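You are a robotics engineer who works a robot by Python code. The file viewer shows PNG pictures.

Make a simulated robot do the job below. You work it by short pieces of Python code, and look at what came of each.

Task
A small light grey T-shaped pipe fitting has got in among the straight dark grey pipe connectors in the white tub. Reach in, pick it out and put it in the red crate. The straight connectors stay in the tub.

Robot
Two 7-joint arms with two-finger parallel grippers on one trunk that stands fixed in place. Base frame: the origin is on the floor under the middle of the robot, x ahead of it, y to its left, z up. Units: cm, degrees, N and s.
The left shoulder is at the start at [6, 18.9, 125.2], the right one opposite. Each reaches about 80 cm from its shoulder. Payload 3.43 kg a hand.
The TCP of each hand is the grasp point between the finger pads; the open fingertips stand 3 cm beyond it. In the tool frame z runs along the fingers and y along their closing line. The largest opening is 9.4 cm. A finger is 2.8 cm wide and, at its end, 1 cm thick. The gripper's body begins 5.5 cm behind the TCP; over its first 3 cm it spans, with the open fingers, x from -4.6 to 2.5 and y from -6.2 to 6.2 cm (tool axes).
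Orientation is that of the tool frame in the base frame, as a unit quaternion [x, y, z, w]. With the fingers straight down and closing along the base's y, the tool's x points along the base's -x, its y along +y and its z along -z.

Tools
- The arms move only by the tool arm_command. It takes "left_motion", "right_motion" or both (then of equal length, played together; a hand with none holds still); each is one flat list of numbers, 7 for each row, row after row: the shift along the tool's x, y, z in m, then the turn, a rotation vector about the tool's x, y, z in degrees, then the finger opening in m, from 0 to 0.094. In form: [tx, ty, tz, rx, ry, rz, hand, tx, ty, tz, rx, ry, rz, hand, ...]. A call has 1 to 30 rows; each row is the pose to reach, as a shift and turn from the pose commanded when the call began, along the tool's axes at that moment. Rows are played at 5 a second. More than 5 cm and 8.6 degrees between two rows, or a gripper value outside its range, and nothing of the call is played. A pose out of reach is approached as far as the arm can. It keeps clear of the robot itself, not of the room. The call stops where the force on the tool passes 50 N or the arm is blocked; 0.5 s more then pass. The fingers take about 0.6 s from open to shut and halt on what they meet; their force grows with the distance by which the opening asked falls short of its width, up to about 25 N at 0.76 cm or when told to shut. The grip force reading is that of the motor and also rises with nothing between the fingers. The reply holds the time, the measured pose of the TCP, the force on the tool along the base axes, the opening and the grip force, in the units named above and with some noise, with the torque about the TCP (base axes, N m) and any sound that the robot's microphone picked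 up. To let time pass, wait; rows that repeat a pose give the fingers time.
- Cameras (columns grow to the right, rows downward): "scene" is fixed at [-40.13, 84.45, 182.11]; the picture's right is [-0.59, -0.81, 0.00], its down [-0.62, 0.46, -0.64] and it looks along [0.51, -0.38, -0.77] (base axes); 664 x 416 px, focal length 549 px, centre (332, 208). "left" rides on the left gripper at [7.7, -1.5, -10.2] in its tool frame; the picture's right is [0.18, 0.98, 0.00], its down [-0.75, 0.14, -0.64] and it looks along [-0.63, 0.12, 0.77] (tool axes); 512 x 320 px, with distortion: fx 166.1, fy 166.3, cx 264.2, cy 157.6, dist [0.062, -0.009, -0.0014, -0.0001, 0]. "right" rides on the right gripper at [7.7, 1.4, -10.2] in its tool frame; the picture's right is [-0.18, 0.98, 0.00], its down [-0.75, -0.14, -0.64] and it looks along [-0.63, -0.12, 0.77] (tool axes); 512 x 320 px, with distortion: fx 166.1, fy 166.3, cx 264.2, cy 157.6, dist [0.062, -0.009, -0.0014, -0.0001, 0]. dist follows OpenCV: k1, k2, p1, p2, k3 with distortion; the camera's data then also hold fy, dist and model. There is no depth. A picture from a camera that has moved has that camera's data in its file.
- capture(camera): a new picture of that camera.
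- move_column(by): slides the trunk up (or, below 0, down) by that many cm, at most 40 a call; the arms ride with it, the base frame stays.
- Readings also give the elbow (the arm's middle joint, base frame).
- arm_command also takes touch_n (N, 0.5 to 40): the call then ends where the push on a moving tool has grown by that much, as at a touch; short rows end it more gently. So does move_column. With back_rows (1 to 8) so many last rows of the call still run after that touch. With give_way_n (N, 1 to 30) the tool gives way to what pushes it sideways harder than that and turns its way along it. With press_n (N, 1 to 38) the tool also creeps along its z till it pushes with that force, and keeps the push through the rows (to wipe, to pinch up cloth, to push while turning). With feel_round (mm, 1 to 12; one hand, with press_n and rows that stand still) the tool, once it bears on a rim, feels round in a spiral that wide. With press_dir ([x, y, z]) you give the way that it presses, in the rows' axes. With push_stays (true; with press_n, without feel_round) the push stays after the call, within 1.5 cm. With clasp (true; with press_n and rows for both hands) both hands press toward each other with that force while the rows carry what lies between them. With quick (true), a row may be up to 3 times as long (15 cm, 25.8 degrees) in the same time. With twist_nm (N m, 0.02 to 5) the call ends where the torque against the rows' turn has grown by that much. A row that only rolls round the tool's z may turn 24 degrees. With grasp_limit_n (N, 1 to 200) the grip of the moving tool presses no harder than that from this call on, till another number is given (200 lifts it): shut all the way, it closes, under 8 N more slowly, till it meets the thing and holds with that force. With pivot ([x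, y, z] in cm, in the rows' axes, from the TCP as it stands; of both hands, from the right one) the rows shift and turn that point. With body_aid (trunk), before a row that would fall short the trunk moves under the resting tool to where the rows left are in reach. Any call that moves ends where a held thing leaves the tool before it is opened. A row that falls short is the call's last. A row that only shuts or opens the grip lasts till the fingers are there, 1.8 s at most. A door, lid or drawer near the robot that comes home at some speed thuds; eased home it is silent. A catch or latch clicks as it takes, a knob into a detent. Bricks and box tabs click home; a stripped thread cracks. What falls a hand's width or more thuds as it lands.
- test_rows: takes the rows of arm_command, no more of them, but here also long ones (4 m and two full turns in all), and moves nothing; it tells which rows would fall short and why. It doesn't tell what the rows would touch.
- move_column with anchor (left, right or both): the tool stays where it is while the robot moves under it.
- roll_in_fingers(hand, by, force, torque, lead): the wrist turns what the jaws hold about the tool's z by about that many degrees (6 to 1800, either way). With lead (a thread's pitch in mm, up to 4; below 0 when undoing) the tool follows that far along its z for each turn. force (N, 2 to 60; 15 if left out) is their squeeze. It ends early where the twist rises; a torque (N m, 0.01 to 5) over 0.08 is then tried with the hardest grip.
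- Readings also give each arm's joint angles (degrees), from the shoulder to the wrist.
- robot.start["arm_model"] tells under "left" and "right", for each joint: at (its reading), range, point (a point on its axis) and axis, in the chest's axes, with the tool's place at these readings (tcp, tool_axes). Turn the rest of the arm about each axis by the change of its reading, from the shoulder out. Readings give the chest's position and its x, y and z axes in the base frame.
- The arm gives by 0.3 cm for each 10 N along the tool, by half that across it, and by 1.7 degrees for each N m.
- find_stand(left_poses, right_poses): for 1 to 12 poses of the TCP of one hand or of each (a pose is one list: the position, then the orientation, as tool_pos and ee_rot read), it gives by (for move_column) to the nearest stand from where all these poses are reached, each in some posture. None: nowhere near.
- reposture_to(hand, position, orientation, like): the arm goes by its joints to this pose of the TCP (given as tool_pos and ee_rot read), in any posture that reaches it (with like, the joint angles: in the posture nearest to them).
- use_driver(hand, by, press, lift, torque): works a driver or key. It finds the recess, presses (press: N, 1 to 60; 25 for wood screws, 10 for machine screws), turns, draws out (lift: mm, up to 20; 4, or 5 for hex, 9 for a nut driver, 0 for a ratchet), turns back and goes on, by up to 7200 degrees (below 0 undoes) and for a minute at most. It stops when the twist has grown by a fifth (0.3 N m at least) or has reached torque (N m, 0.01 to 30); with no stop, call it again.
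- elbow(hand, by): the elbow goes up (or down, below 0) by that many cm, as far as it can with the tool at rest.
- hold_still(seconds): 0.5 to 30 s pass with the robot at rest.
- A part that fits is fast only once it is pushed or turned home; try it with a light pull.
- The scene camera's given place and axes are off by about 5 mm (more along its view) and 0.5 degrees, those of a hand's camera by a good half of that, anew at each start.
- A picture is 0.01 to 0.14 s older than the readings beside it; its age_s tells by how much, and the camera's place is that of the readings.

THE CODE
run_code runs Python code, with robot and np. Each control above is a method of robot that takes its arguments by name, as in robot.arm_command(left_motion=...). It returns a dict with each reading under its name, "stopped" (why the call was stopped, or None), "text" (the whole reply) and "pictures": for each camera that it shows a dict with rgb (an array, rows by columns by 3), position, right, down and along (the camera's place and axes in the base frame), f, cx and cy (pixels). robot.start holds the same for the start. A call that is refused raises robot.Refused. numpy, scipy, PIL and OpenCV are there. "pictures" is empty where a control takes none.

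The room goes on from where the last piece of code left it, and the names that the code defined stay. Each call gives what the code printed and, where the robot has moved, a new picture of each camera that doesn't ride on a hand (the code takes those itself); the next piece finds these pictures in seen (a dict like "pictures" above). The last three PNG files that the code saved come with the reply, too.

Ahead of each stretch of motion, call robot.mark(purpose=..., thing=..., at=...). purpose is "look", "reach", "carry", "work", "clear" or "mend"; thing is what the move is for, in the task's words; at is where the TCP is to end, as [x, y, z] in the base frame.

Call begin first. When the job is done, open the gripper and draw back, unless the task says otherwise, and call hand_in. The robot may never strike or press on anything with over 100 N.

Request:
begin()

```text
The code runs in /workdir/runs/start0.
t: 0.0
left_tool_pos: [35.57, 36.59, 106.11]
left_ee_rot: [0.0, 1.0, -0.001, -0.001]
left_contact_force: [0.8, 0.7, -0.3]
left_ft_torque: [-0.01, 0.01, 0.04]
left_gripper_width: 9.38
left_grip_force: 0.1
left_joint angles: [31.0, 22.7, 19.0, 112.1, 0.0, 26.2, -31.0]
left_elbow: [22.51, 28.69, 149.62]
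right_tool_pos: [41.33, 0.45, 105.28]
right_ee_rot: [0.0, 1.0, -0.002, -0.002]
right_contact_force: [-0.1, -1.0, 0.4]
right_ft_torque: [0.0, 0.02, -0.01]
right_gripper_width: 9.41
right_grip_force: 0.0
right_joint angles: [-28.7, 23.6, 32.4, 88.0, 0.0, 35.9, 28.7]
right_elbow: [24.89, -8.52, 145.76]
trunk travel left (down, up): [-82.4, 16.6]
chest position: [0.27, 0.1, 125.3]
chest axes: [[1.0, 0.0, -0.0015], [0.0, 1.0, -0.0011], [0.0015, 0.0011, 1.0]]
at 0 s; pictures: scene
```

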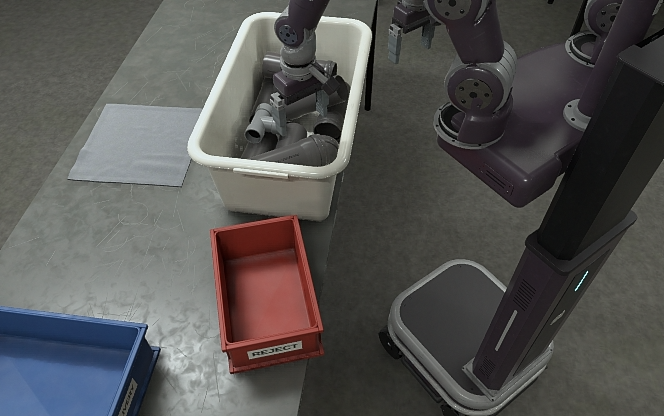

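```python
from PIL import Image
import cv2
def save(p,name,s=2):
    im=Image.fromarray(p['rgb']); im=im.resize((im.width*s,im.height*s),Image.LANCZOS); im.save(name)
P={}
for c in ['scene','left','right']:
    r=robot.capture(camera=c); P[c]=r['pictures'][c]; save(P[c],c+'.png',2 if c=='scene' else 3)
    print({k:v for k,v in P[c].items() if k!='rgb'})
print(robot.start.keys()); print(robot.start['arm_model'])
```

```text
{'position': array([-40.13,  84.45, 182.11]), 'right': array([-0.5916, -0.8063,  0.    ]), 'down': array([-0.6208,  0.4555, -0.6381]), 'along': array([ 0.5145, -0.3775, -0.7699]), 'f': 549.2, 'cx': 332.0, 'cy': 208.0, 'age_s': 0.124}
{'position': array([ 27.79,  35.18, 116.21]), 'right': array([-1.827e-01,  9.832e-01, -6.000e-04]), 'down': array([0.7552, 0.1407, 0.6403]), 'along': array([ 0.6296,  0.1165, -0.7682]), 'f': 166.1, 'cx': 264.2, 'cy': 157.6, 'fy': 166.3, 'dist': array([ 0.062 , -0.009 , -0.0014, -0.0001,  0.    ]), 'model': 'radial', 'age_s': 0.104}
{'position': array([ 33.68,   1.99, 115.49]), 'right': array([ 0.185 ,  0.9827, -0.0011]), 'down': array([ 0.7541, -0.1412,  0.6415]), 'along': array([ 0.6302, -0.1195, -0.7672]), 'f': 166.1, 'cx': 264.2, 'cy': 157.6, 'fy': 166.3, 'dist': array([ 0.062 , -0.009 , -0.0014, -0.0001,  0.    ]), 'model': 'radial', 'age_s': 0.098}
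dict_keys(['stopped', 'text', 't', 'left_tool_pos', 'left_ee_rot', 'left_contact_force', 'left_ft_torque', 'left_gripper_width', 'left_grip_force', 'left_joint angles', 'left_elbow', 'right_tool_pos', 'right_ee_rot', 'right_contact_force', 'right_ft_torque', 'right_gripper_width', 'right_grip_force', 'right_joint angles', 'right_elbow', 'trunk travel left (down, up)', 'chest position', 'chest axes', 'pictures', 'arm_model'])
{'left': {'at': [30.98, 22.66, 18.98, 112.11, 0.01, 26.22, -31.0], 'range': [[-129.0, 129.0], [-18.0, 155.0], [-26.0, 95.0], [2.0, 147.0], [-164.0, 164.0], [-115.0, 55.0], [-172.0, 172.0]], 'point': [[5.83, 18.75, -9.93], [5.82, 18.74, 0.07], [11.04, 21.87, 14.73], [22.29, 28.63, 24.32], [28.25, 32.21, 18.1], [35.25, 36.41, 1.62], [35.26, 36.42, -5.38]], 'axis': [[-0.0015, -0.0011, 1.0], [-0.5148, 0.8573, 0.0002], [-0.5148, 0.8573, 0.0002], [-0.5148, 0.8573, 0.0002], [-0.3805, -0.2287, 0.8961], [-0.5149, 0.8572, 0.0001], [-0.0019, -0.0013, 1.0]], 'slides': [False, False, False, False, False, False, False], 'tcp': [35.29, 36.44, -18.88], 'tool_axes': [[-1.0, 0.0001, -0.0019], [0.0001, 1.0, 0.0013], [0.0019, 0.0013, -1.0]]}, 'right': {'at': [-28.73, 23.64, 32.41, 88.01, -0.01, 35.91, 28.74], 'range': [[-129.0, 129.0], [-18.0, 155.0], [-26.0, 95.0], [2.0, 147.0], [-164.0, 164.0], [-115.0, 55.0], [-172.0, 172.0]], 'point': [[5.83, -19.01, -9.97], [5.82, -19.02, 0.03], [11.38, -15.98, 14.58], [24.62, -8.72, 20.6], [31.54, -4.93, 15.64], [41.03, 0.28, 0.77], [41.04, 0.29, -6.23]], 'axis': [[0.0015, 0.0011, -1.0], [-0.4807, 0.8769, 0.0003], [-0.4807, 0.8769, 0.0003], [-0.4807, 0.8769, 0.0003], [0.5158, 0.283, -0.8086], [-0.4809, 0.8768, 0.0001], [0.002, 0.0012, -1.0]], 'slides': [False, False, False, False, False, False, False], 'tcp': [41.07, 0.3, -19.73],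 'tool_axes': [[-1.0, 0.0, -0.002], [0.0, 1.0, 0.0012], [0.002, 0.0012, -1.0]]}}
at 0 s; pictures: scene.png, left.png, right.png
```

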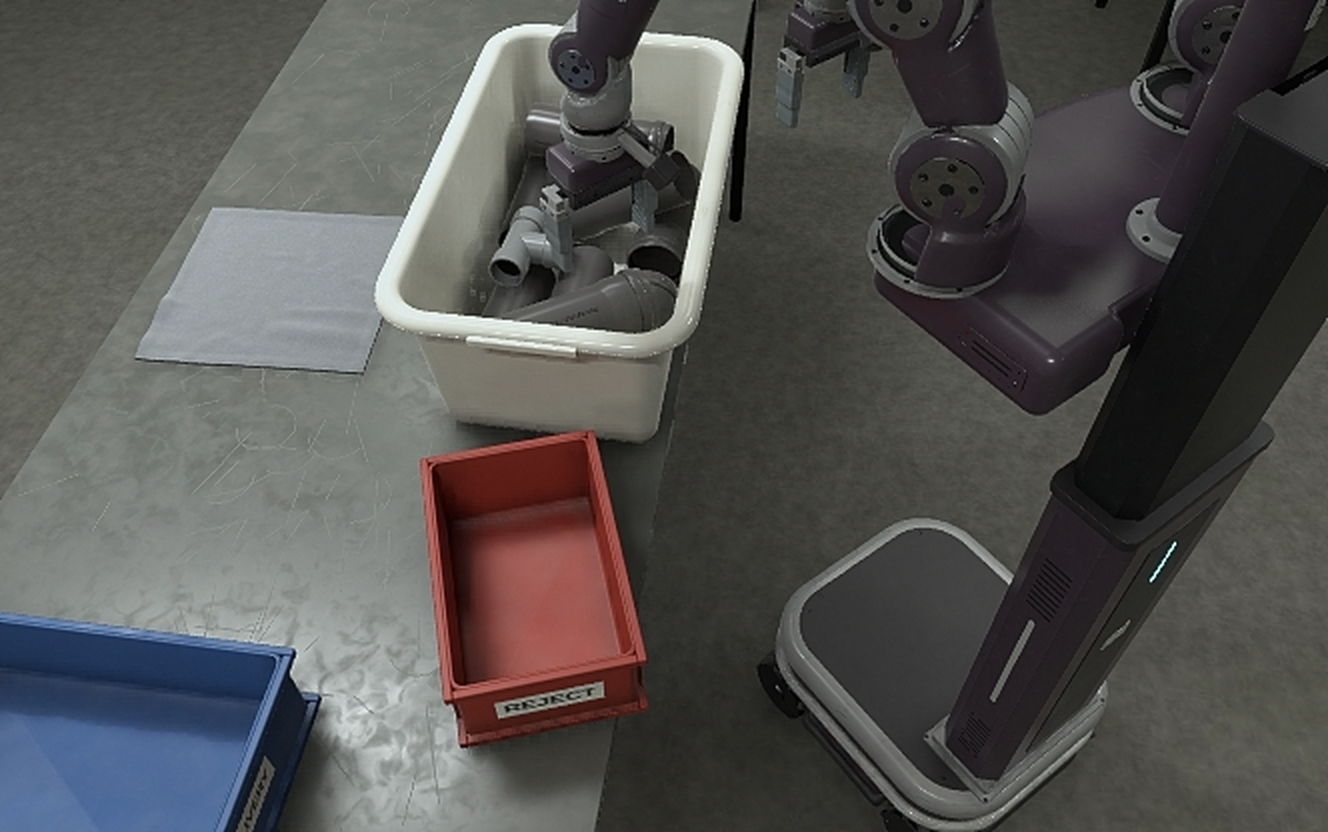

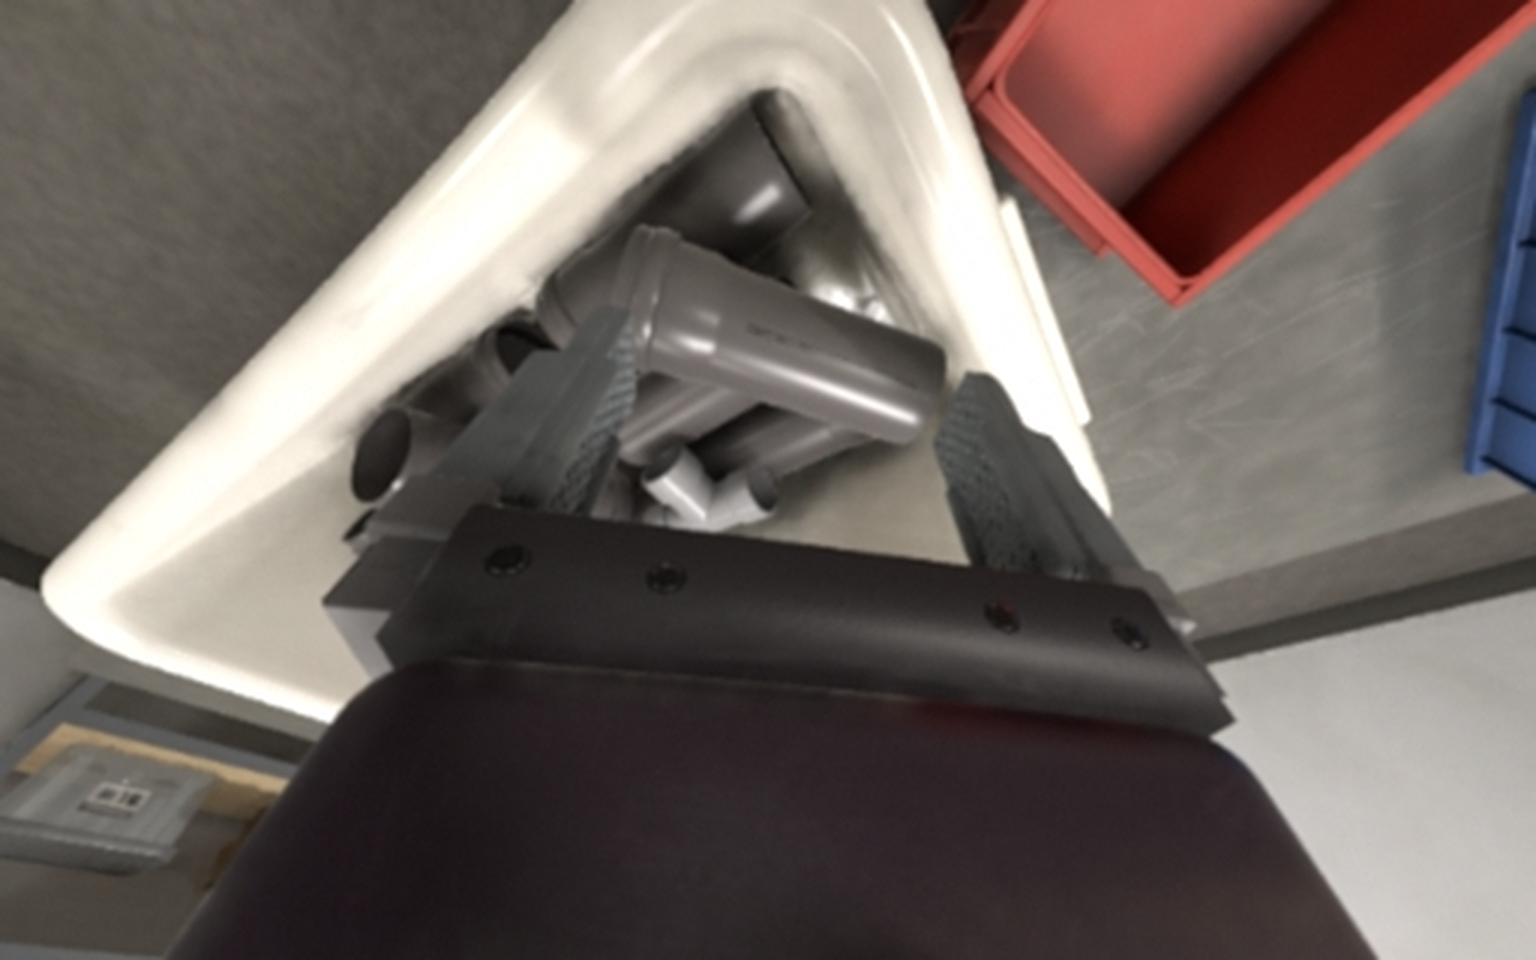

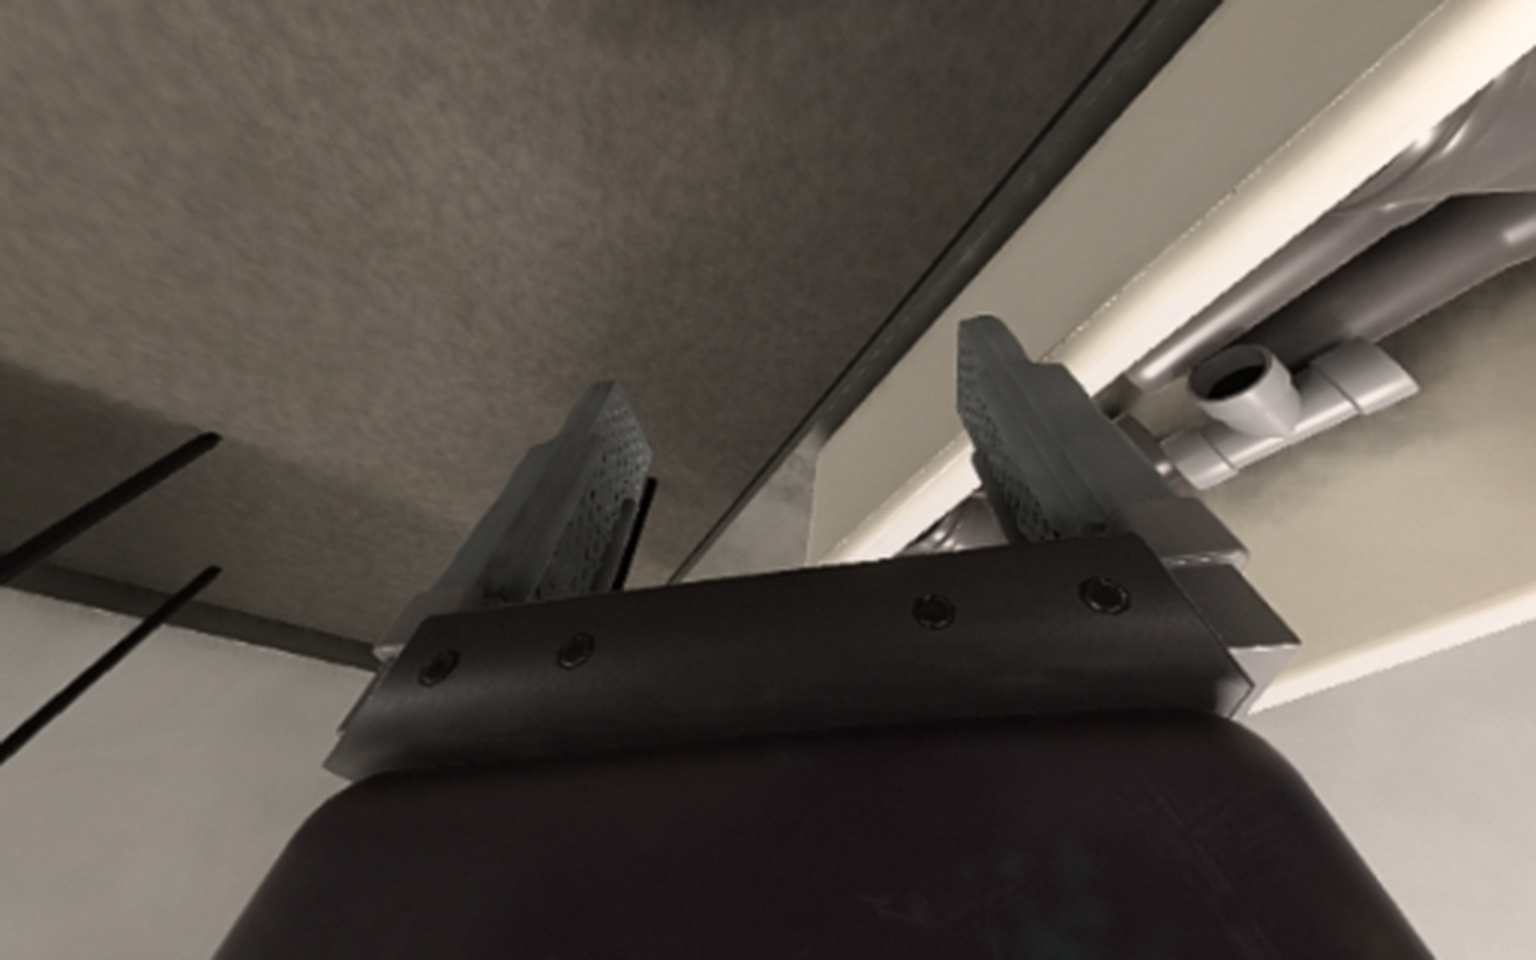

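```python
from PIL import ImageDraw
def crop(p,box,name,s=10,pts=None,gam=1.0,step=10):
    a=p['rgb'].astype(float)/255
    a=(a**gam*255).astype(np.uint8)
    im=Image.fromarray(a).crop(box); im=im.resize((im.width*s,im.height*s),Image.BICUBIC)
    d=ImageDraw.Draw(im)
    for u in range((box[0]//step+1)*step,box[2],step):
        x=(u-box[0]+.5)*s; d.line([x,0,x,8],fill='yellow'); d.text((x+2,8),str(u),fill='yellow')
    for v in range((box[1]//step+1)*step,box[3],step):
        y=(v-box[1]+.5)*s; d.line([0,y,8,y],fill='yellow'); d.text((10,y-4),str(v),fill='yellow')
    if pts is not None:
        for q in pts:
            x=(q[0]-box[0]+.5)*s;y=(q[1]-box[1]+.5)*s
            d.ellipse([x-1.5,y-1.5,x+1.5,y+1.5],fill='red')
    im.save(name)
crop(P['scene'],(225,80,325,160),'a.png',10)
crop(P['left'],(190,130,280,190),'b.png',11)
crop(P['right'],(370,95,490,180),'c.png',9)
```

```text
at 0 s; pictures: a.png, b.png, c.png
```

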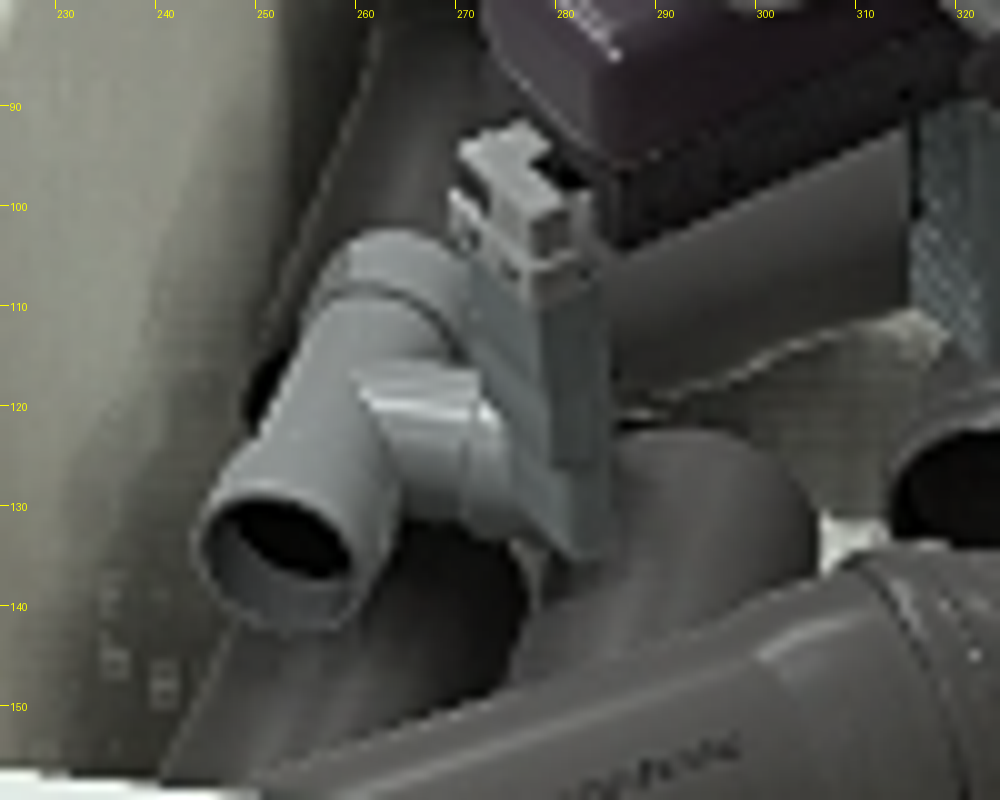

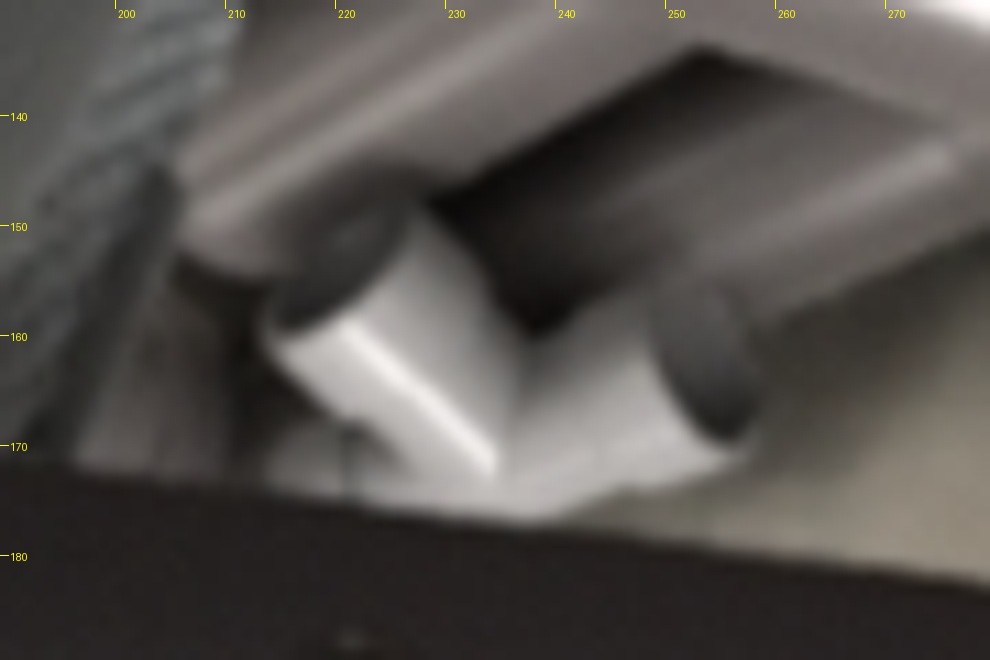

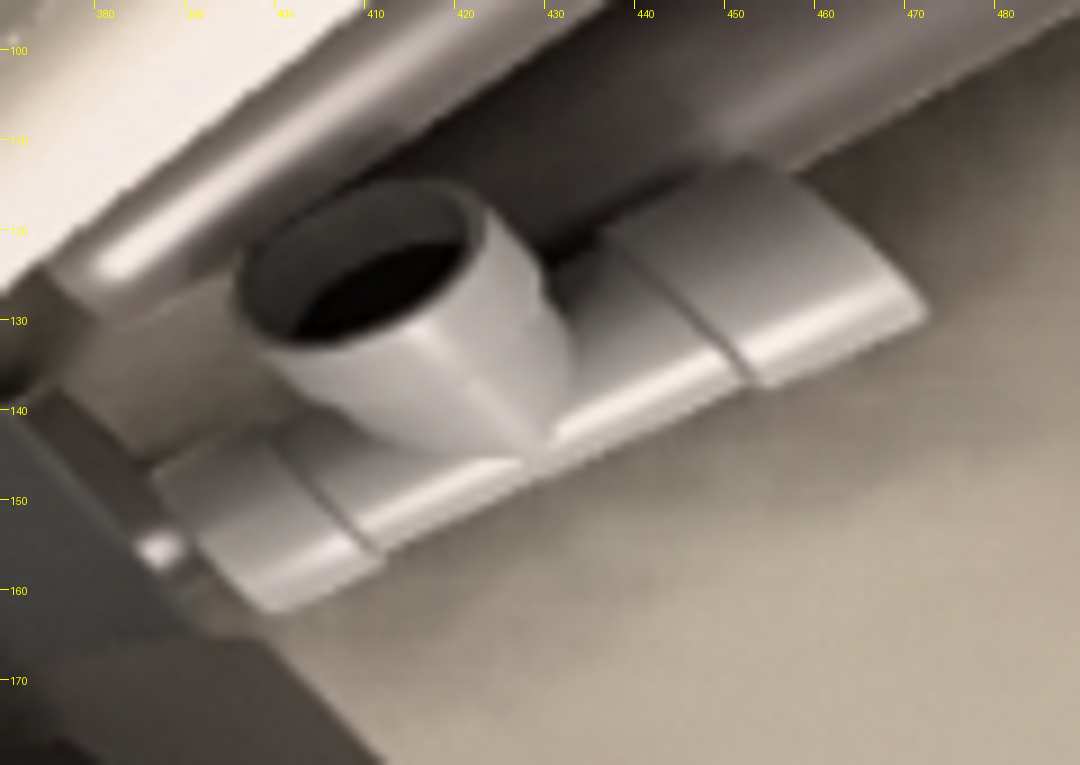

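```python
def ray(p,uv):
    if 'dist' in p:
        K=np.array([[p['f'],0,p['cx']],[0,p['fy'],p['cy']],[0,0,1]])
        x,y=cv2.undistortPointsIter(np.array([[uv]],float),K,np.array(p['dist']),None,None,(3,100,1e-9))[0,0]
    else: x,y=(uv[0]-p['cx'])/p['f'],(uv[1]-p['cy'])/p['f']
    d=x*np.array(p['right'])+y*np.array(p['down'])+np.array(p['along'])
    return np.array(p['position']),d/np.linalg.norm(d)
def proj(p,X):
    X=np.atleast_2d(X)-p['position']; c=np.stack([X@p['right'],X@p['down'],X@p['along']],1)
    K=np.array([[p['f'],0,p['cx']],[0,p.get('fy',p['f']),p['cy']],[0,0,1]])
    return cv2.projectPoints(c,np.zeros(3),np.zeros(3),K,np.array(p.get('dist',np.zeros(5)),float))[0][:,0]
def tri(obs):
    A=np.zeros((3,3));b=np.zeros(3);R=[]
    for p,uv in obs:
        o,d=ray(p,uv);M=np.eye(3)-np.outer(d,d);A+=M;b+=M@o;R.append((o,M))
    X=np.linalg.solve(A,b)
    return X,[round(float(np.linalg.norm(M@(X-o))),2) for o,M in R]
def onz(p,uv,z):
    o,d=ray(p,uv);return o+d*(z-o[2])/d[2]
np.set_printoptions(precision=2,suppress=True)
S,L,Rr=P['scene'],P['left'],P['right']
print('A',tri([(S,(252.5,136)),(L,(253.5,162.8)),(Rr,(462,121))]))
print('B',tri([(L,(220.5,153.7)),(Rr,(409.5,123.7))]))
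print('crotch',tri([(S,(260,117)),(L,(234.5,173)),(Rr,(429.5,145))]))
print('C',tri([(S,(264.5,109)),(Rr,(392.5,154.5))]))
print('crate corner far-left',tri([(S,(210.5,230)),(L,(1180/3,303/3))]))
print('crate corner far-right',tri([(S,(297,216)),(L,(965/3,100/3))]))
print('handle',tri([(S,(234,170)),(L,(1087/3,422/3))]),tri([(S,(288,176)),(L,(1010/3,198/3))]))
crop(S,(175,0,385,235),'a.png',5,step=20)
crop(S,(195,200,345,390),'b.png',6,step=20)
```

```text
A (array([57.99, 38.04, 83.  ]), [0.29, 0.57, 0.3])
B (array([56.86, 28.93, 82.37]), [0.42, 0.42])
crotch (array([61.97, 33.23, 84.16]), [0.28, 0.77, 0.5])
C (array([66.97, 29.13, 81.48]), [0.22, 0.22])
crate corner far-left (array([36.15, 62.05, 83.91]), [0.27, 0.27])
crate corner far-right (array([28.42, 44.18, 83.83]), [0.05, 0.05])
handle (array([39.47, 52.55, 94.8 ]), [0.12, 0.12]) (array([30.75, 44.04, 95.05]), [0.18, 0.18])
at 0 s; pictures: a.png, b.png
```

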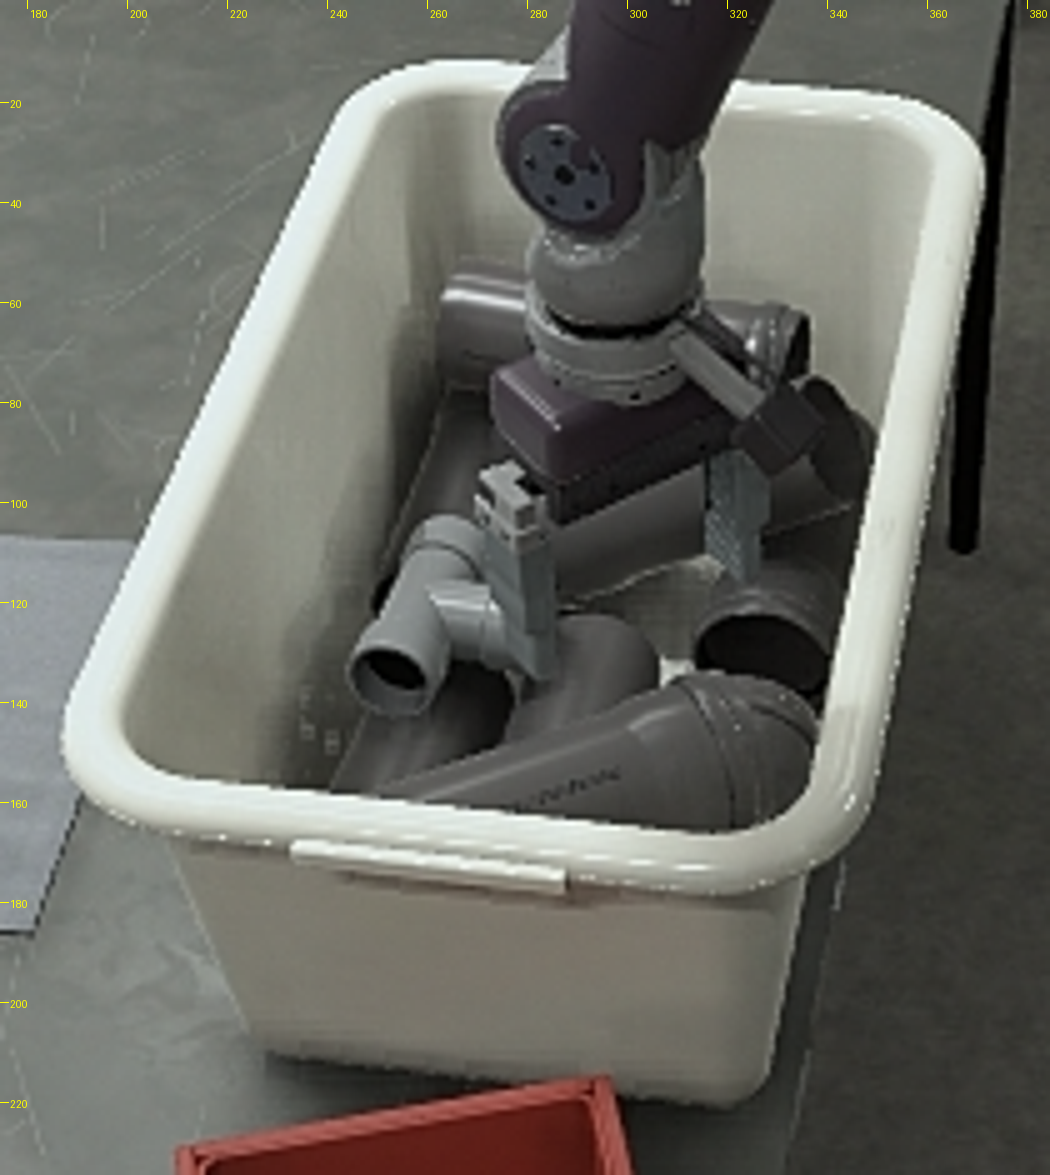

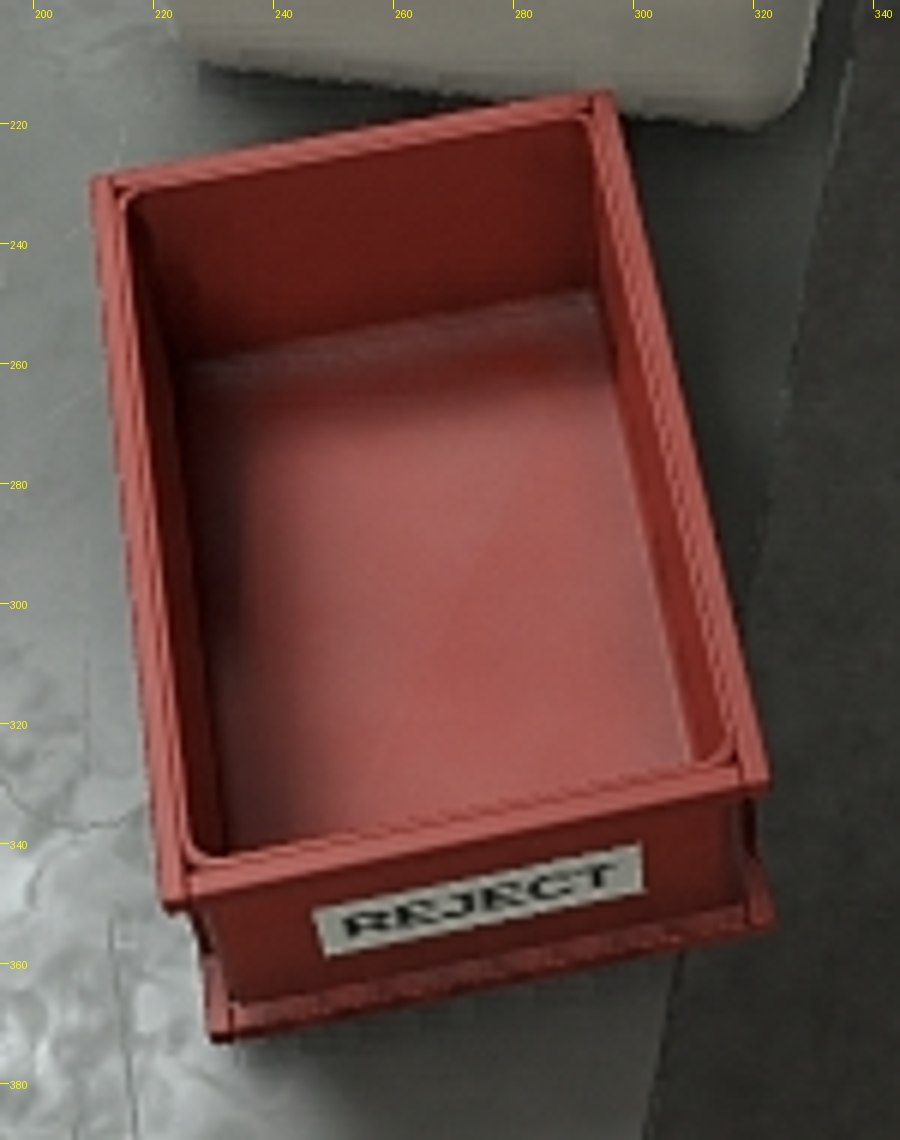

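```python
zc=83.9
C=[onz(S,uv,zc) for uv in [(209.5,228.5),(296,214.5),(322,329),(221.5,349)]]
print(np.array(C),[np.linalg.norm(C[i]-C[(i+1)%4]) for i in range(4)],np.mean(C,0))
for z in [70,71,72,73,74]:
    print(z,onz(S,(229.5,373),z),onz(S,(323,353),z),onz(S,(224,260),z),onz(S,(294,248),z))
for z in [96,97,98]:
    print(z)
    for nm,uv in [('farwall inner',(199,145)),('fi',(225,80)),('fi',(250,24)),('fo',(188,141)),('fo',(241,22)),('near in',(338,152)),('ni',(361,35)),('no',(349,158)),('no',(371,35)),('end in',(215,155)),('ei',(320,167)),('e2 in',(265,18)),('e2',(345,24))]:
        X=onz(S,uv,z);print('  ',nm,X,'u,v',np.round([(X[0]-X[1])/2**.5,(X[0]+X[1])/2**.5],1))
    for nm,p,uv in [('R far rim top',Rr,(1260/3,712/3)),('R far rim',Rr,(1530/3,622/3)),('R near rim inner',Rr,(1300/3,235/3)),('R near',Rr,(900/3,550/3)),('L near outer',L,(300/3,308/3)),('L near outer',L,(500/3,90/3))]:
        X=onz(p,uv,z);print('  ',nm,X,'u,v',np.round([(X[0]-X[1])/2**.5,(X[0]+X[1])/2**.5],1))
```

```text
[[36.99 62.1  83.9 ]
 [28.83 44.12 83.9 ]
 [ 1.78 56.14 83.9 ]
 [ 9.74 74.11 83.9 ]] [np.float64(19.741115600793734), np.float64(29.607441601572432), np.float64(19.655120859613508), np.float64(29.779571334697767)] [19.34 59.12 83.9 ]
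70 [10.98 73.94 70.  ] [ 2.92 55.3  70.  ] [37.11 60.71 70.  ] [29.94 44.83 70.  ]
71 [10.53 74.03 71.  ] [ 2.53 55.56 71.  ] [36.42 60.92 71.  ] [29.31 45.18 71.  ]
72 [10.07 74.13 72.  ] [ 2.15 55.82 72.  ] [35.73 61.14 72.  ] [28.69 45.53 72.  ]
73 [ 9.61 74.22 73.  ] [ 1.76 56.08 73.  ] [35.04 61.35 73.  ] [28.06 45.89 73.  ]
74 [ 9.16 74.31 74.  ] [ 1.38 56.34 74.  ] [34.35 61.56 74.  ] [27.44 46.24 74.  ]
96
   farwall inner [49.97 55.47 96.  ] u,v [-3.9 74.6]
   fi [67.23 39.18 96.  ] u,v [19.8 75.2]
   fi [85.42 21.01 96.  ] u,v [45.5 75.3]
   fo [52.61 56.87 96.  ] u,v [-3.  77.4]
   fo [87.8  22.54 96.  ] u,v [46.2 78. ]
   near in [29.67 31.58 96.  ] u,v [-1.4 43.3]
   ni [62.62 -0.85 96.  ] u,v [44.9 43.7]
   no [26.73 30.75 96.  ] u,v [-2.8 40.6]
   no [60.99 -3.07 96.  ] u,v [45.3 41. ]
   end in [45.02 54.1  96.  ] u,v [-6.4 70.1]
   ei [28.28 37.49 96.  ] u,v [-6.5 46.5]
   e2 in [85.54 15.97 96.  ] u,v [49.2 71.8]
   e2 [69.57 -0.59 96.  ] u,v [49.6 48.8]
   R far rim top [80.47 30.41 96.  ] u,v [35.4 78.4]
   R far rim [69.74 40.99 96.  ] u,v [20.3 78.3]
   R near rim inner [42.35 18.39 96.  ] u,v [16.9 43. ]
   R near [56.6   4.02 96.  ] u,v [37.2 42.9]
   L near outer [39.59 17.42 96.  ] u,v [15.7 40.3]
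   L near outer [30.73 26.4  96.  ] u,v [ 3.1 40.4]
97
   farwall inner [48.92 55.8  97.  ] u,v [-4.9 74.1]
   fi [65.98 39.71 97.  ] u,v [18.6 74.7]
   fi [83.96 21.74 97.  ] u,v [44.  74.7]
   fo [51.53 57.19 97.  ] u,v [-4.  76.9]
   fo [86.32 23.26 97.  ] u,v [44.6 77.5]
   near in [28.86 32.19 97.  ] u,v [-2.4 43.2]
   ni [61.42  0.14 97.  ] u,v [43.3 43.5]
   no [25.96 31.37 97.  ] u,v [-3.8 40.5]
   no [59.81 -2.06 97.  ] u,v [43.7 40.8]
   end in [44.03 54.45 97.  ] u,v [-7.4 69.6]
   ei [27.48 38.04 97.  ] u,v [-7.5 46.3]
   e2 in [84.08 16.76 97.  ] u,v [47.6 71.3]
   e2 [68.3  0.4 97. ] u,v [48.  48.6]
   R far rim top [78.07 28.95 97.  ] u,v [34.7 75.7]
   R far rim [67.89 38.99 97.  ] u,v [20.4 75.6]
   R near rim inner [41.91 17.55 97.  ] u,v [17.2 42. ]
   R near [55.43  3.92 97.  ] u,v [36.4 42. ]
   L near outer [39.01 18.3  97.  ] u,v [14.6 40.5]
   L near outer [30.59 26.83 97.  ] u,v [ 2.7 40.6]
98
   farwall inner [47.88 56.14 98.  ] u,v [-5.8 73.6]
   fi [64.73 40.23 98.  ] u,v [17.3 74.2]
   fi [82.5  22.48 98.  ] u,v [42.4 74.2]
   fo [50.46 57.51 98.  ] u,v [-5.  76.3]
   fo [84.83 23.98 98.  ] u,v [43.  76.9]
   near in [28.05 32.81 98.  ] u,v [-3.4 43. ]
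   ni [60.23  1.13 98.  ] u,v [41.8 43.4]
   no [25.18 31.99 98.  ] u,v [-4.8 40.4]
   no [58.64 -1.04 98.  ] u,v [42.2 40.7]
   end in [43.04 54.8  98.  ] u,v [-8.3 69.2]
   ei [26.69 38.58 98.  ] u,v [-8.4 46.2]
   e2 in [82.62 17.56 98.  ] u,v [46.  70.8]
   e2 [67.03  1.39 98.  ] u,v [46.4 48.4]
   R far rim top [75.67 27.49 98.  ] u,v [34.1 72.9]
   R far rim [66.04 36.99 98.  ] u,v [20.5 72.9]
   R near rim inner [41.46 16.71 98.  ] u,v [17.5 41.1]
   R near [54.25  3.81 98.  ] u,v [35.7 41.1]
   L near outer [38.43 19.18 98.  ] u,v [13.6 40.7]
   L near outer [30.44 27.27 98.  ] u,v [ 2.2 40.8]
at 0 s; pictures: none, as the robot has not moved
```

```python
from scipy.spatial.transform import Rotation as Rot, Slerp
R0=Rot.from_quat([0,1,0,0])
def ori(yaw,tilt=0): return Rot.from_euler('z',yaw,degrees=True)*R0*Rot.from_euler('y',tilt,degrees=True)
cur={'p':np.array(robot.start['left_tool_pos']),'R':Rot.from_quat(robot.start['left_ee_rot'])}
def rows(poses,base=None):
    b=base or cur; out=[]
    for p,R,g in poses:
        out+=list(b['R'].inv().apply(np.array(p)-b['p'])/100)+list((b['R'].inv()*R).as_rotvec(degrees=True))+[g/100]
    return [float(x) for x in out]
g=np.array([58.8,30.3,83.3])
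t=robot.test_rows(left_motion=rows([(g+[0,0,12],ori(45),7),(g,ori(45),7),(g+[-1,-1,20],ori(45),4),([19,58,103],ori(66),4),([19,58,75.7],ori(66),4)]))
print(t['text'])
print(robot.find_stand(left_poses=[list(g)+list(ori(45).as_quat()),list(g+[0,0,20])+list(ori(45).as_quat()),[19,58,75.7]+list(ori(66).as_quat()),[19,58,103]+list(ori(66).as_quat())])['text'])
for uv in [(227,210),(327,216),(340,180),(300,410)]:
    X=onz(S,uv,72);print(X,np.round([(X[0]-X[1])/2**.5,(X[0]+X[1])/2**.5],1))
```

```text
every row is in reach
by: None
[49.04 52.84 72.  ] [-2.7 72. ]
[32.06 33.08 72.  ] [-0.7 46.1]
[40.14 22.86 72.  ] [12.2 44.5]
[-4.99 66.59 72.  ] [-50.6  43.6]
at 0 s; pictures: scene
```

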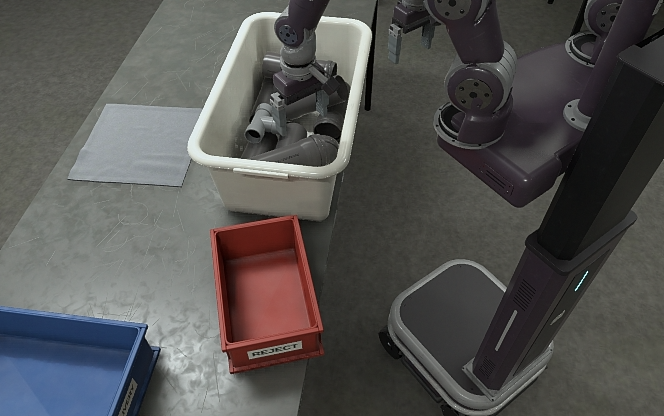

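```python
from scipy.optimize import least_squares
am=robot.start['arm_model']['left']; chest=np.array(robot.start['chest position'])
def fk(q):
    R=np.eye(3);t=np.zeros(3);pts=[]
    for i in range(7):
        a=np.array(am['axis'][i]);p=np.array(am['point'][i]);pts.append(R@p+t+chest)
        Ri=Rot.from_rotvec(a*np.radians(q[i]-am['at'][i])).as_matrix()
        t=R@(p-Ri@p)+t;R=R@Ri
    return R@np.array(am['tcp'])+t+chest,Rot.from_matrix(R@np.array(am['tool_axes']).T),np.array(pts)
rg=np.array(am['range'])
def ik(p,R,q0=None):
    q0=np.array(am['at']) if q0 is None else q0
    def f(q):
        a,b,_=fk(q);return np.r_[a-p,(b*R.inv()).as_rotvec(degrees=True)*.3,(q-q0)*.001]
    s=least_squares(f,q0,bounds=(rg[:,0],rg[:,1]));return s.x,np.linalg.norm(s.fun[:6])
for p,R in [(g+[0,0,12],ori(45)),(g,ori(45)),(g+[0,0,20],ori(45)),([19,58,103],ori(66)),([19,58,75.7],ori(66))]:
    print(p,ik(np.array(p),R), robot.find_stand(left_poses=[[float(x) for x in list(p)+list(R.as_quat())]])['text'])
```

```text
[58.8 30.3 95.3] (array([12.25, 72.49,  2.05, 56.96,  0.06, 48.59, 32.7 ]), np.float64(0.0008551115877835383)) by: 0.0
[58.8 30.3 83.3] (array([12.24, 96.79, -3.62, 38.64,  0.06, 48.28, 32.71]), np.float64(0.0017928123364508697)) by: -20.0
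[ 58.8  30.3 103.3] (array([12.26, 62.47,  1.59, 61.31,  0.06, 54.72, 32.7 ]), np.float64(0.0007781907143312972)) by: 0.0
[19, 58, 103] (array([71.74, 37.2 , 15.61, 96.24, -0.11, 31.03, -5.65]), np.float64(0.0001881605509527915)) by: 0.0
[19, 58, 75.7] (array([71.79, 83.47, 14.95, 66.9 , -0.23, 14.77, -5.57]), np.float64(0.0004415373409878286)) by: -10.0
at 0 s; pictures: scene
```

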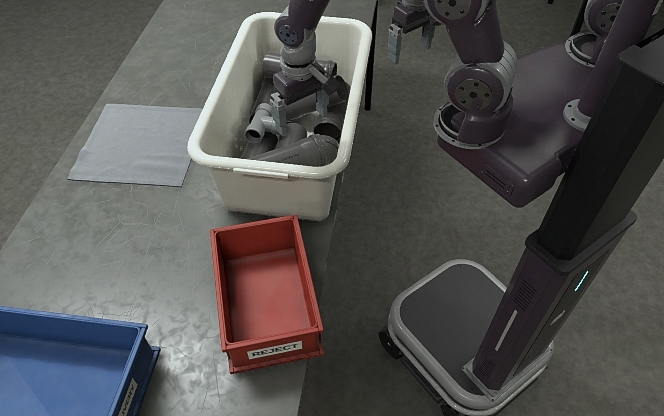

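```python
def ease(s): return s*s*(3-2*s)
def show(r):
    print({k:r[k] for k in r if k.startswith('left_') or k in('stopped','t','chest position')})
def go(poses,**kw):
    r=robot.arm_command(left_motion=rows(poses),**kw)
    if r['stopped'] is None: cur['p']=np.array(poses[-1][0]);cur['R']=poses[-1][1]
    else: cur['p']=np.array(r['left_tool_pos']);cur['R']=Rot.from_quat(r['left_ee_rot'])
    print(r['text']);return r
def bez(pts,s):
    pts=[np.array(p,float) for p in pts]
    while len(pts)>1: pts=[a*(1-s)+b*s for a,b in zip(pts,pts[1:])]
    return pts[0]
def path(ctrl,R1,g0,g1,n):
    sl=Slerp([0,1],Rot.concatenate([cur['R'],R1]))
    return [(bez([cur['p']]+ctrl,ease(i/n)),sl(ease(i/n)),g0+(g1-g0)*ease(i/n)) for i in range(1,n+1)]
pre=[58.5,30.3,94.0]
ps=path([[56,31,105],pre],ori(45),9.4,7.0,12)
print(robot.test_rows(left_motion=rows(ps))['text'])
robot.mark(purpose='reach',thing='light grey T-shaped pipe fitting',at=pre)
r=go(ps)
P2={c:robot.capture(camera=c)['pictures'][c] for c in ['scene','left','right']}
save(P2['left'],'left.png',3);crop(P2['right'],(330,60,512,260),'right.png',5,step=20);crop(P2['scene'],(215,40,355,170),'a.png',8)
```

```text
every row is in reach
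t: 3.6
left_tool_pos: [58.43, 30.28, 94.12]
left_ee_rot: [-0.383, 0.924, 0.002, 0.0]
left_contact_force: [-0.1, -0.6, 0.1]
left_ft_torque: [-0.02, 0.01, -0.03]
left_gripper_width: 6.9
left_grip_force: 0.1
left_joint angles: [12.1, 71.1, 5.3, 56.3, -0.2, 47.2, 33.0]
left_elbow: [36.82, 25.28, 130.79]
right_tool_pos: [41.38, 0.47, 105.3]
right_ee_rot: [0.0, 1.0, -0.002, -0.002]
right_contact_force: [-0.3, 0.7, -0.1]
right_ft_torque: [0.02, 0.04, 0.04]
right_gripper_width: 9.41
right_grip_force: 0.0
right_joint angles: [-28.8, 23.6, 32.4, 88.0, -0.1, 36.0, 28.9]
right_elbow: [24.77, -8.38, 145.89]
left joints allow a turn about the tool's z of: [200.0, -140.0]
trunk travel left (down, up): [-82.4, 16.6]
chest position: [0.18, 0.24, 125.21]
chest axes: [[1.0, 0.0, -0.0022], [0.0, 1.0, -0.0009], [0.0022, 0.0009, 1.0]]
at 4 s; pictures: scene, left.png, right.png, a.png
```

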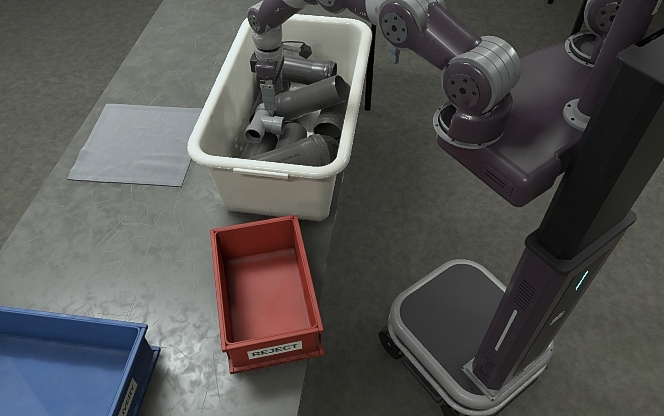

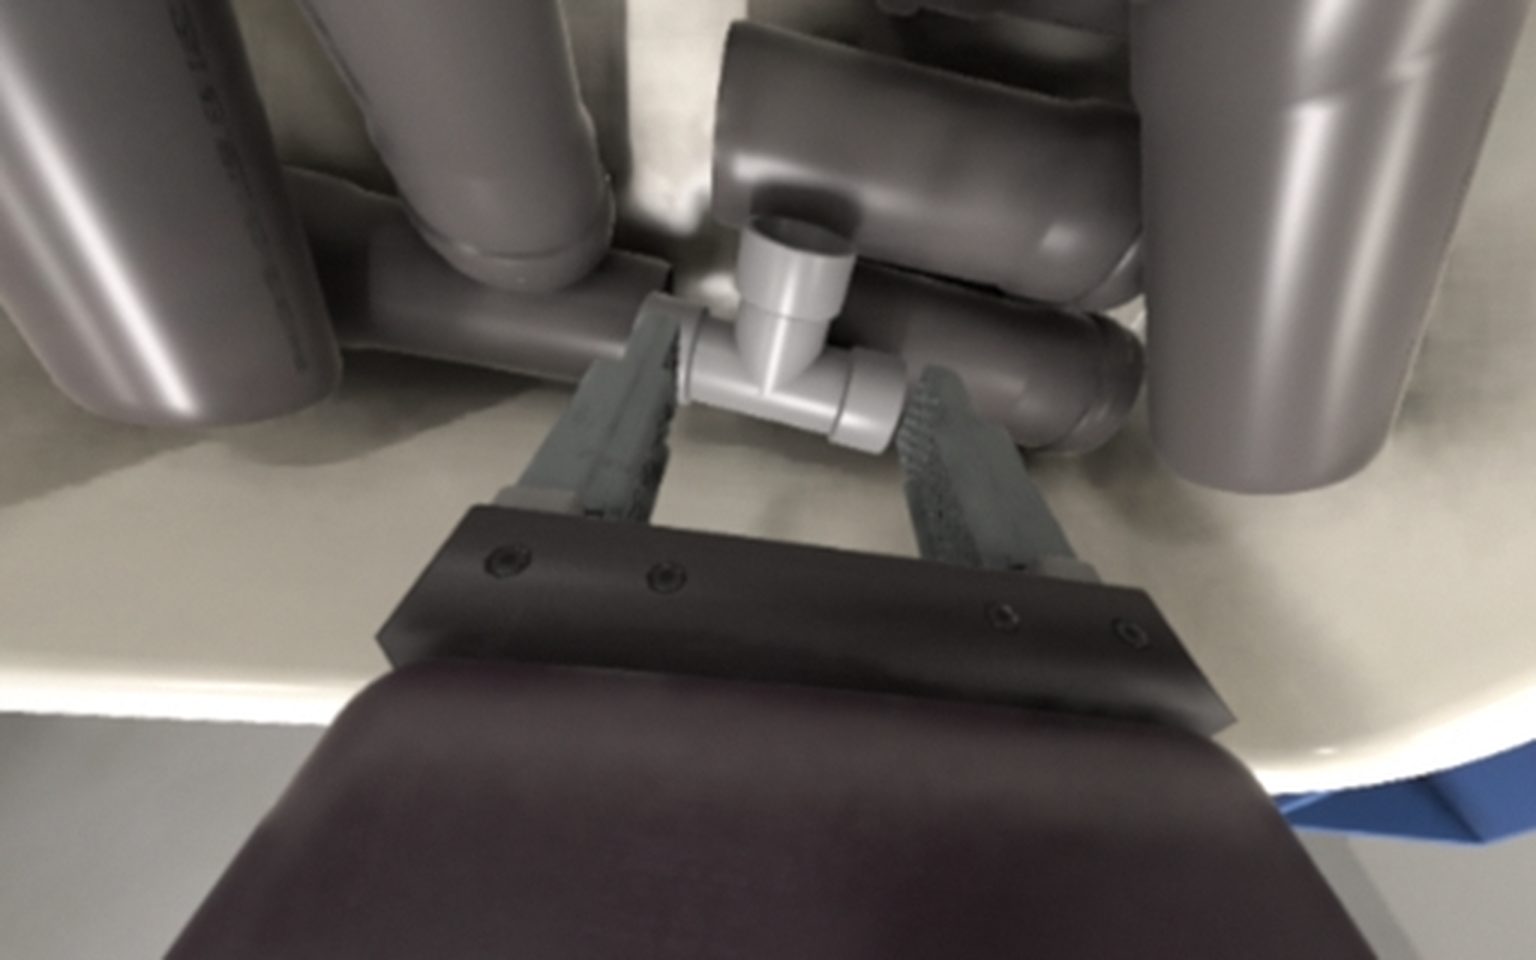

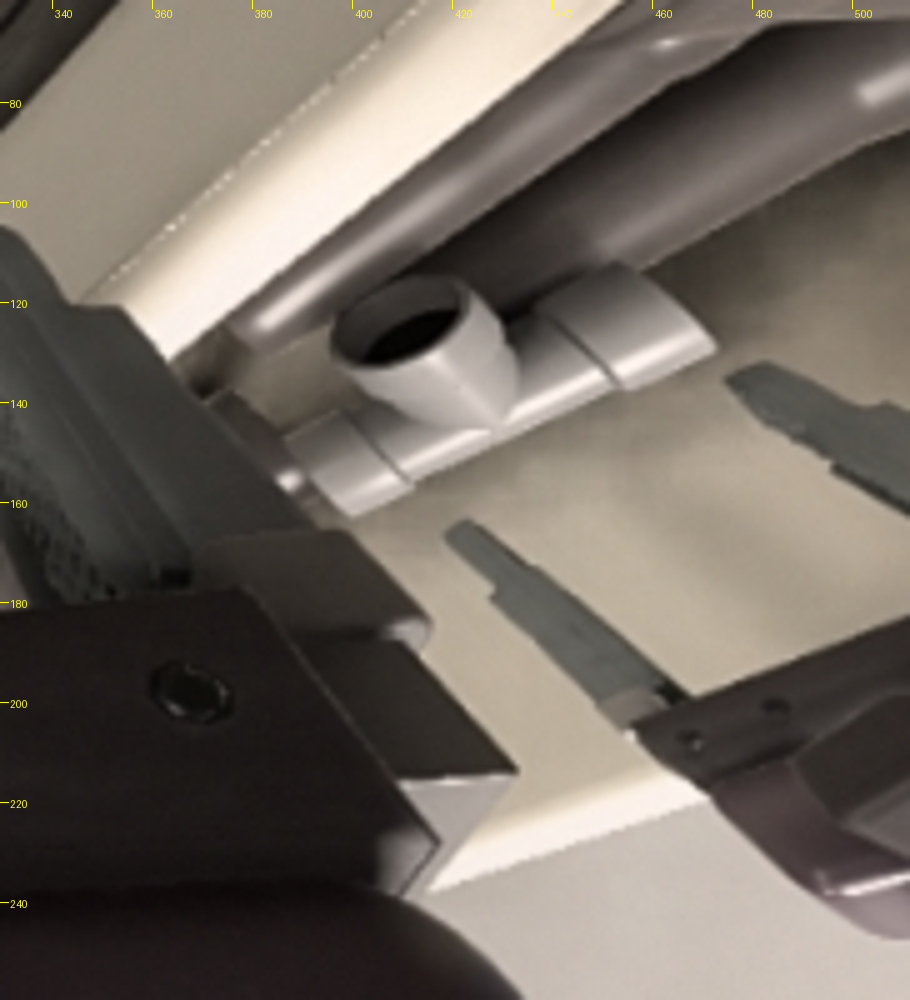

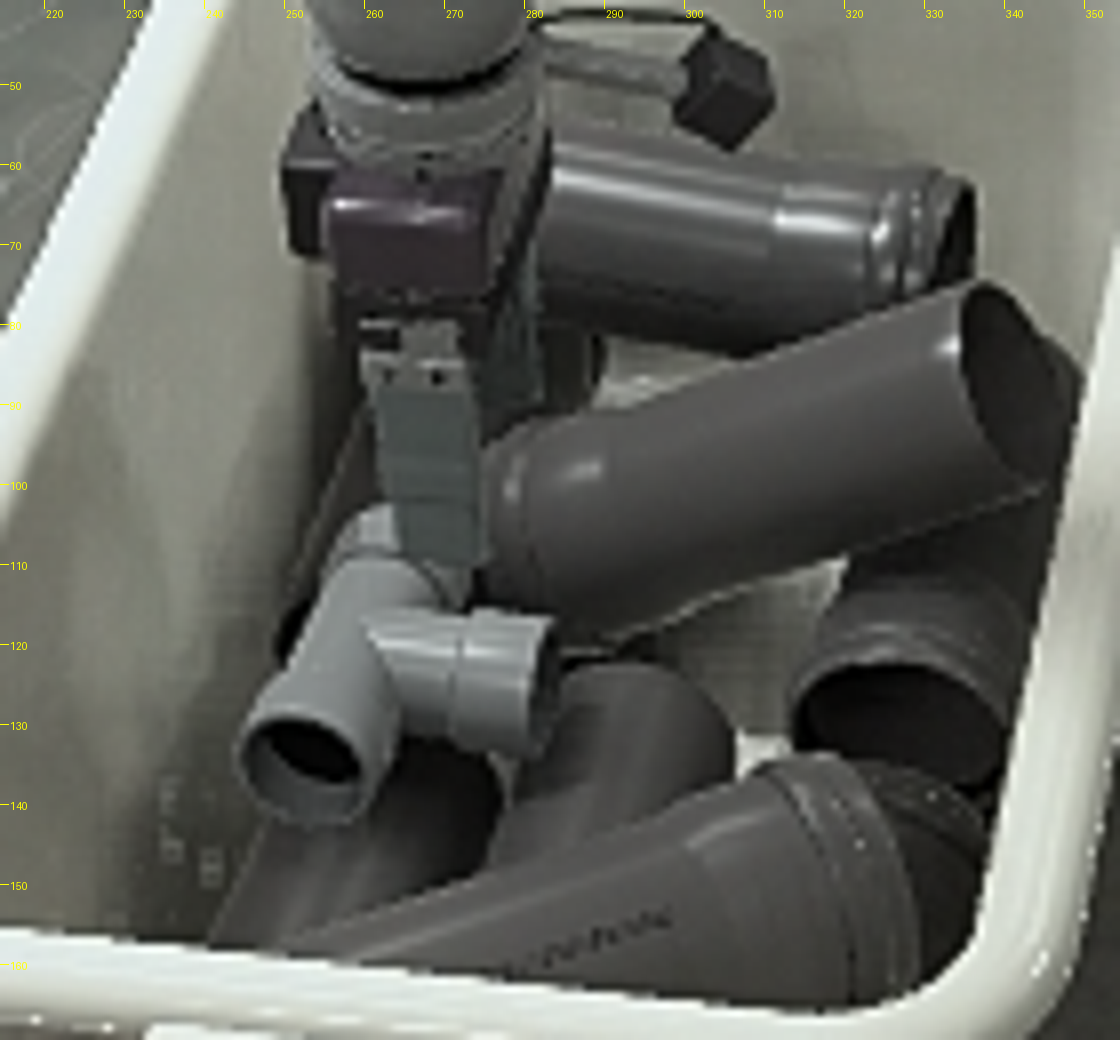

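```python
L2,S2,R2=P2['left'],P2['scene'],P2['right']
crop(L2,(205,60,315,160),'b.png',10)
print('B',tri([(L2,(801/3,236/3)),(R2,(409.5,123.7)),(S2,(282,125.5)),(L,(220.5,153.7))]))
print('crotch',tri([(L2,(767/3,393/3)),(S,(260,117)),(L,(234.5,173)),(Rr,(429.5,145))]))
print('A',tri([(L2,(893/3,405/3)),(S,(252.5,136)),(L,(253.5,162.8)),(Rr,(462,121))]))
print('left only B',tri([(L2,(801/3,236/3)),(L,(220.5,153.7))]),'crotch',tri([(L2,(767/3,393/3)),(L,(234.5,173))]),'A',tri([(L2,(893/3,405/3)),(L,(253.5,162.8))]))
tp=np.array(r['left_tool_pos']);tR=Rot.from_quat(r['left_ee_rot'])
tips=tp+tR.apply([[0,3.95,3],[0,-3.95,3]])
print(proj(R2,tips),proj(S2,tips),proj(L2,tips))
```

```text
B (array([57.15, 29.07, 82.29]), [0.32, 0.25, 0.63, 0.62])
crotch (array([61.98, 33.19, 84.12]), [0.13, 0.31, 0.75, 0.53])
A (array([57.81, 37.96, 83.05]), [0.34, 0.44, 0.45, 0.39])
left only B (array([57.16, 28.85, 81.45]), [0.1, 0.1]) crotch (array([62.06, 33.21, 83.29]), [0.26, 0.26]) A (array([57.52, 37.79, 82.83]), [0.06, 0.06])
[[477.03 136.48]
 [421.93 165.92]] [[271.68 109.82]
 [278.35  90.34]] [[306.54 136.81]
 [222.21 122.84]]
at 4 s; pictures: b.png
```

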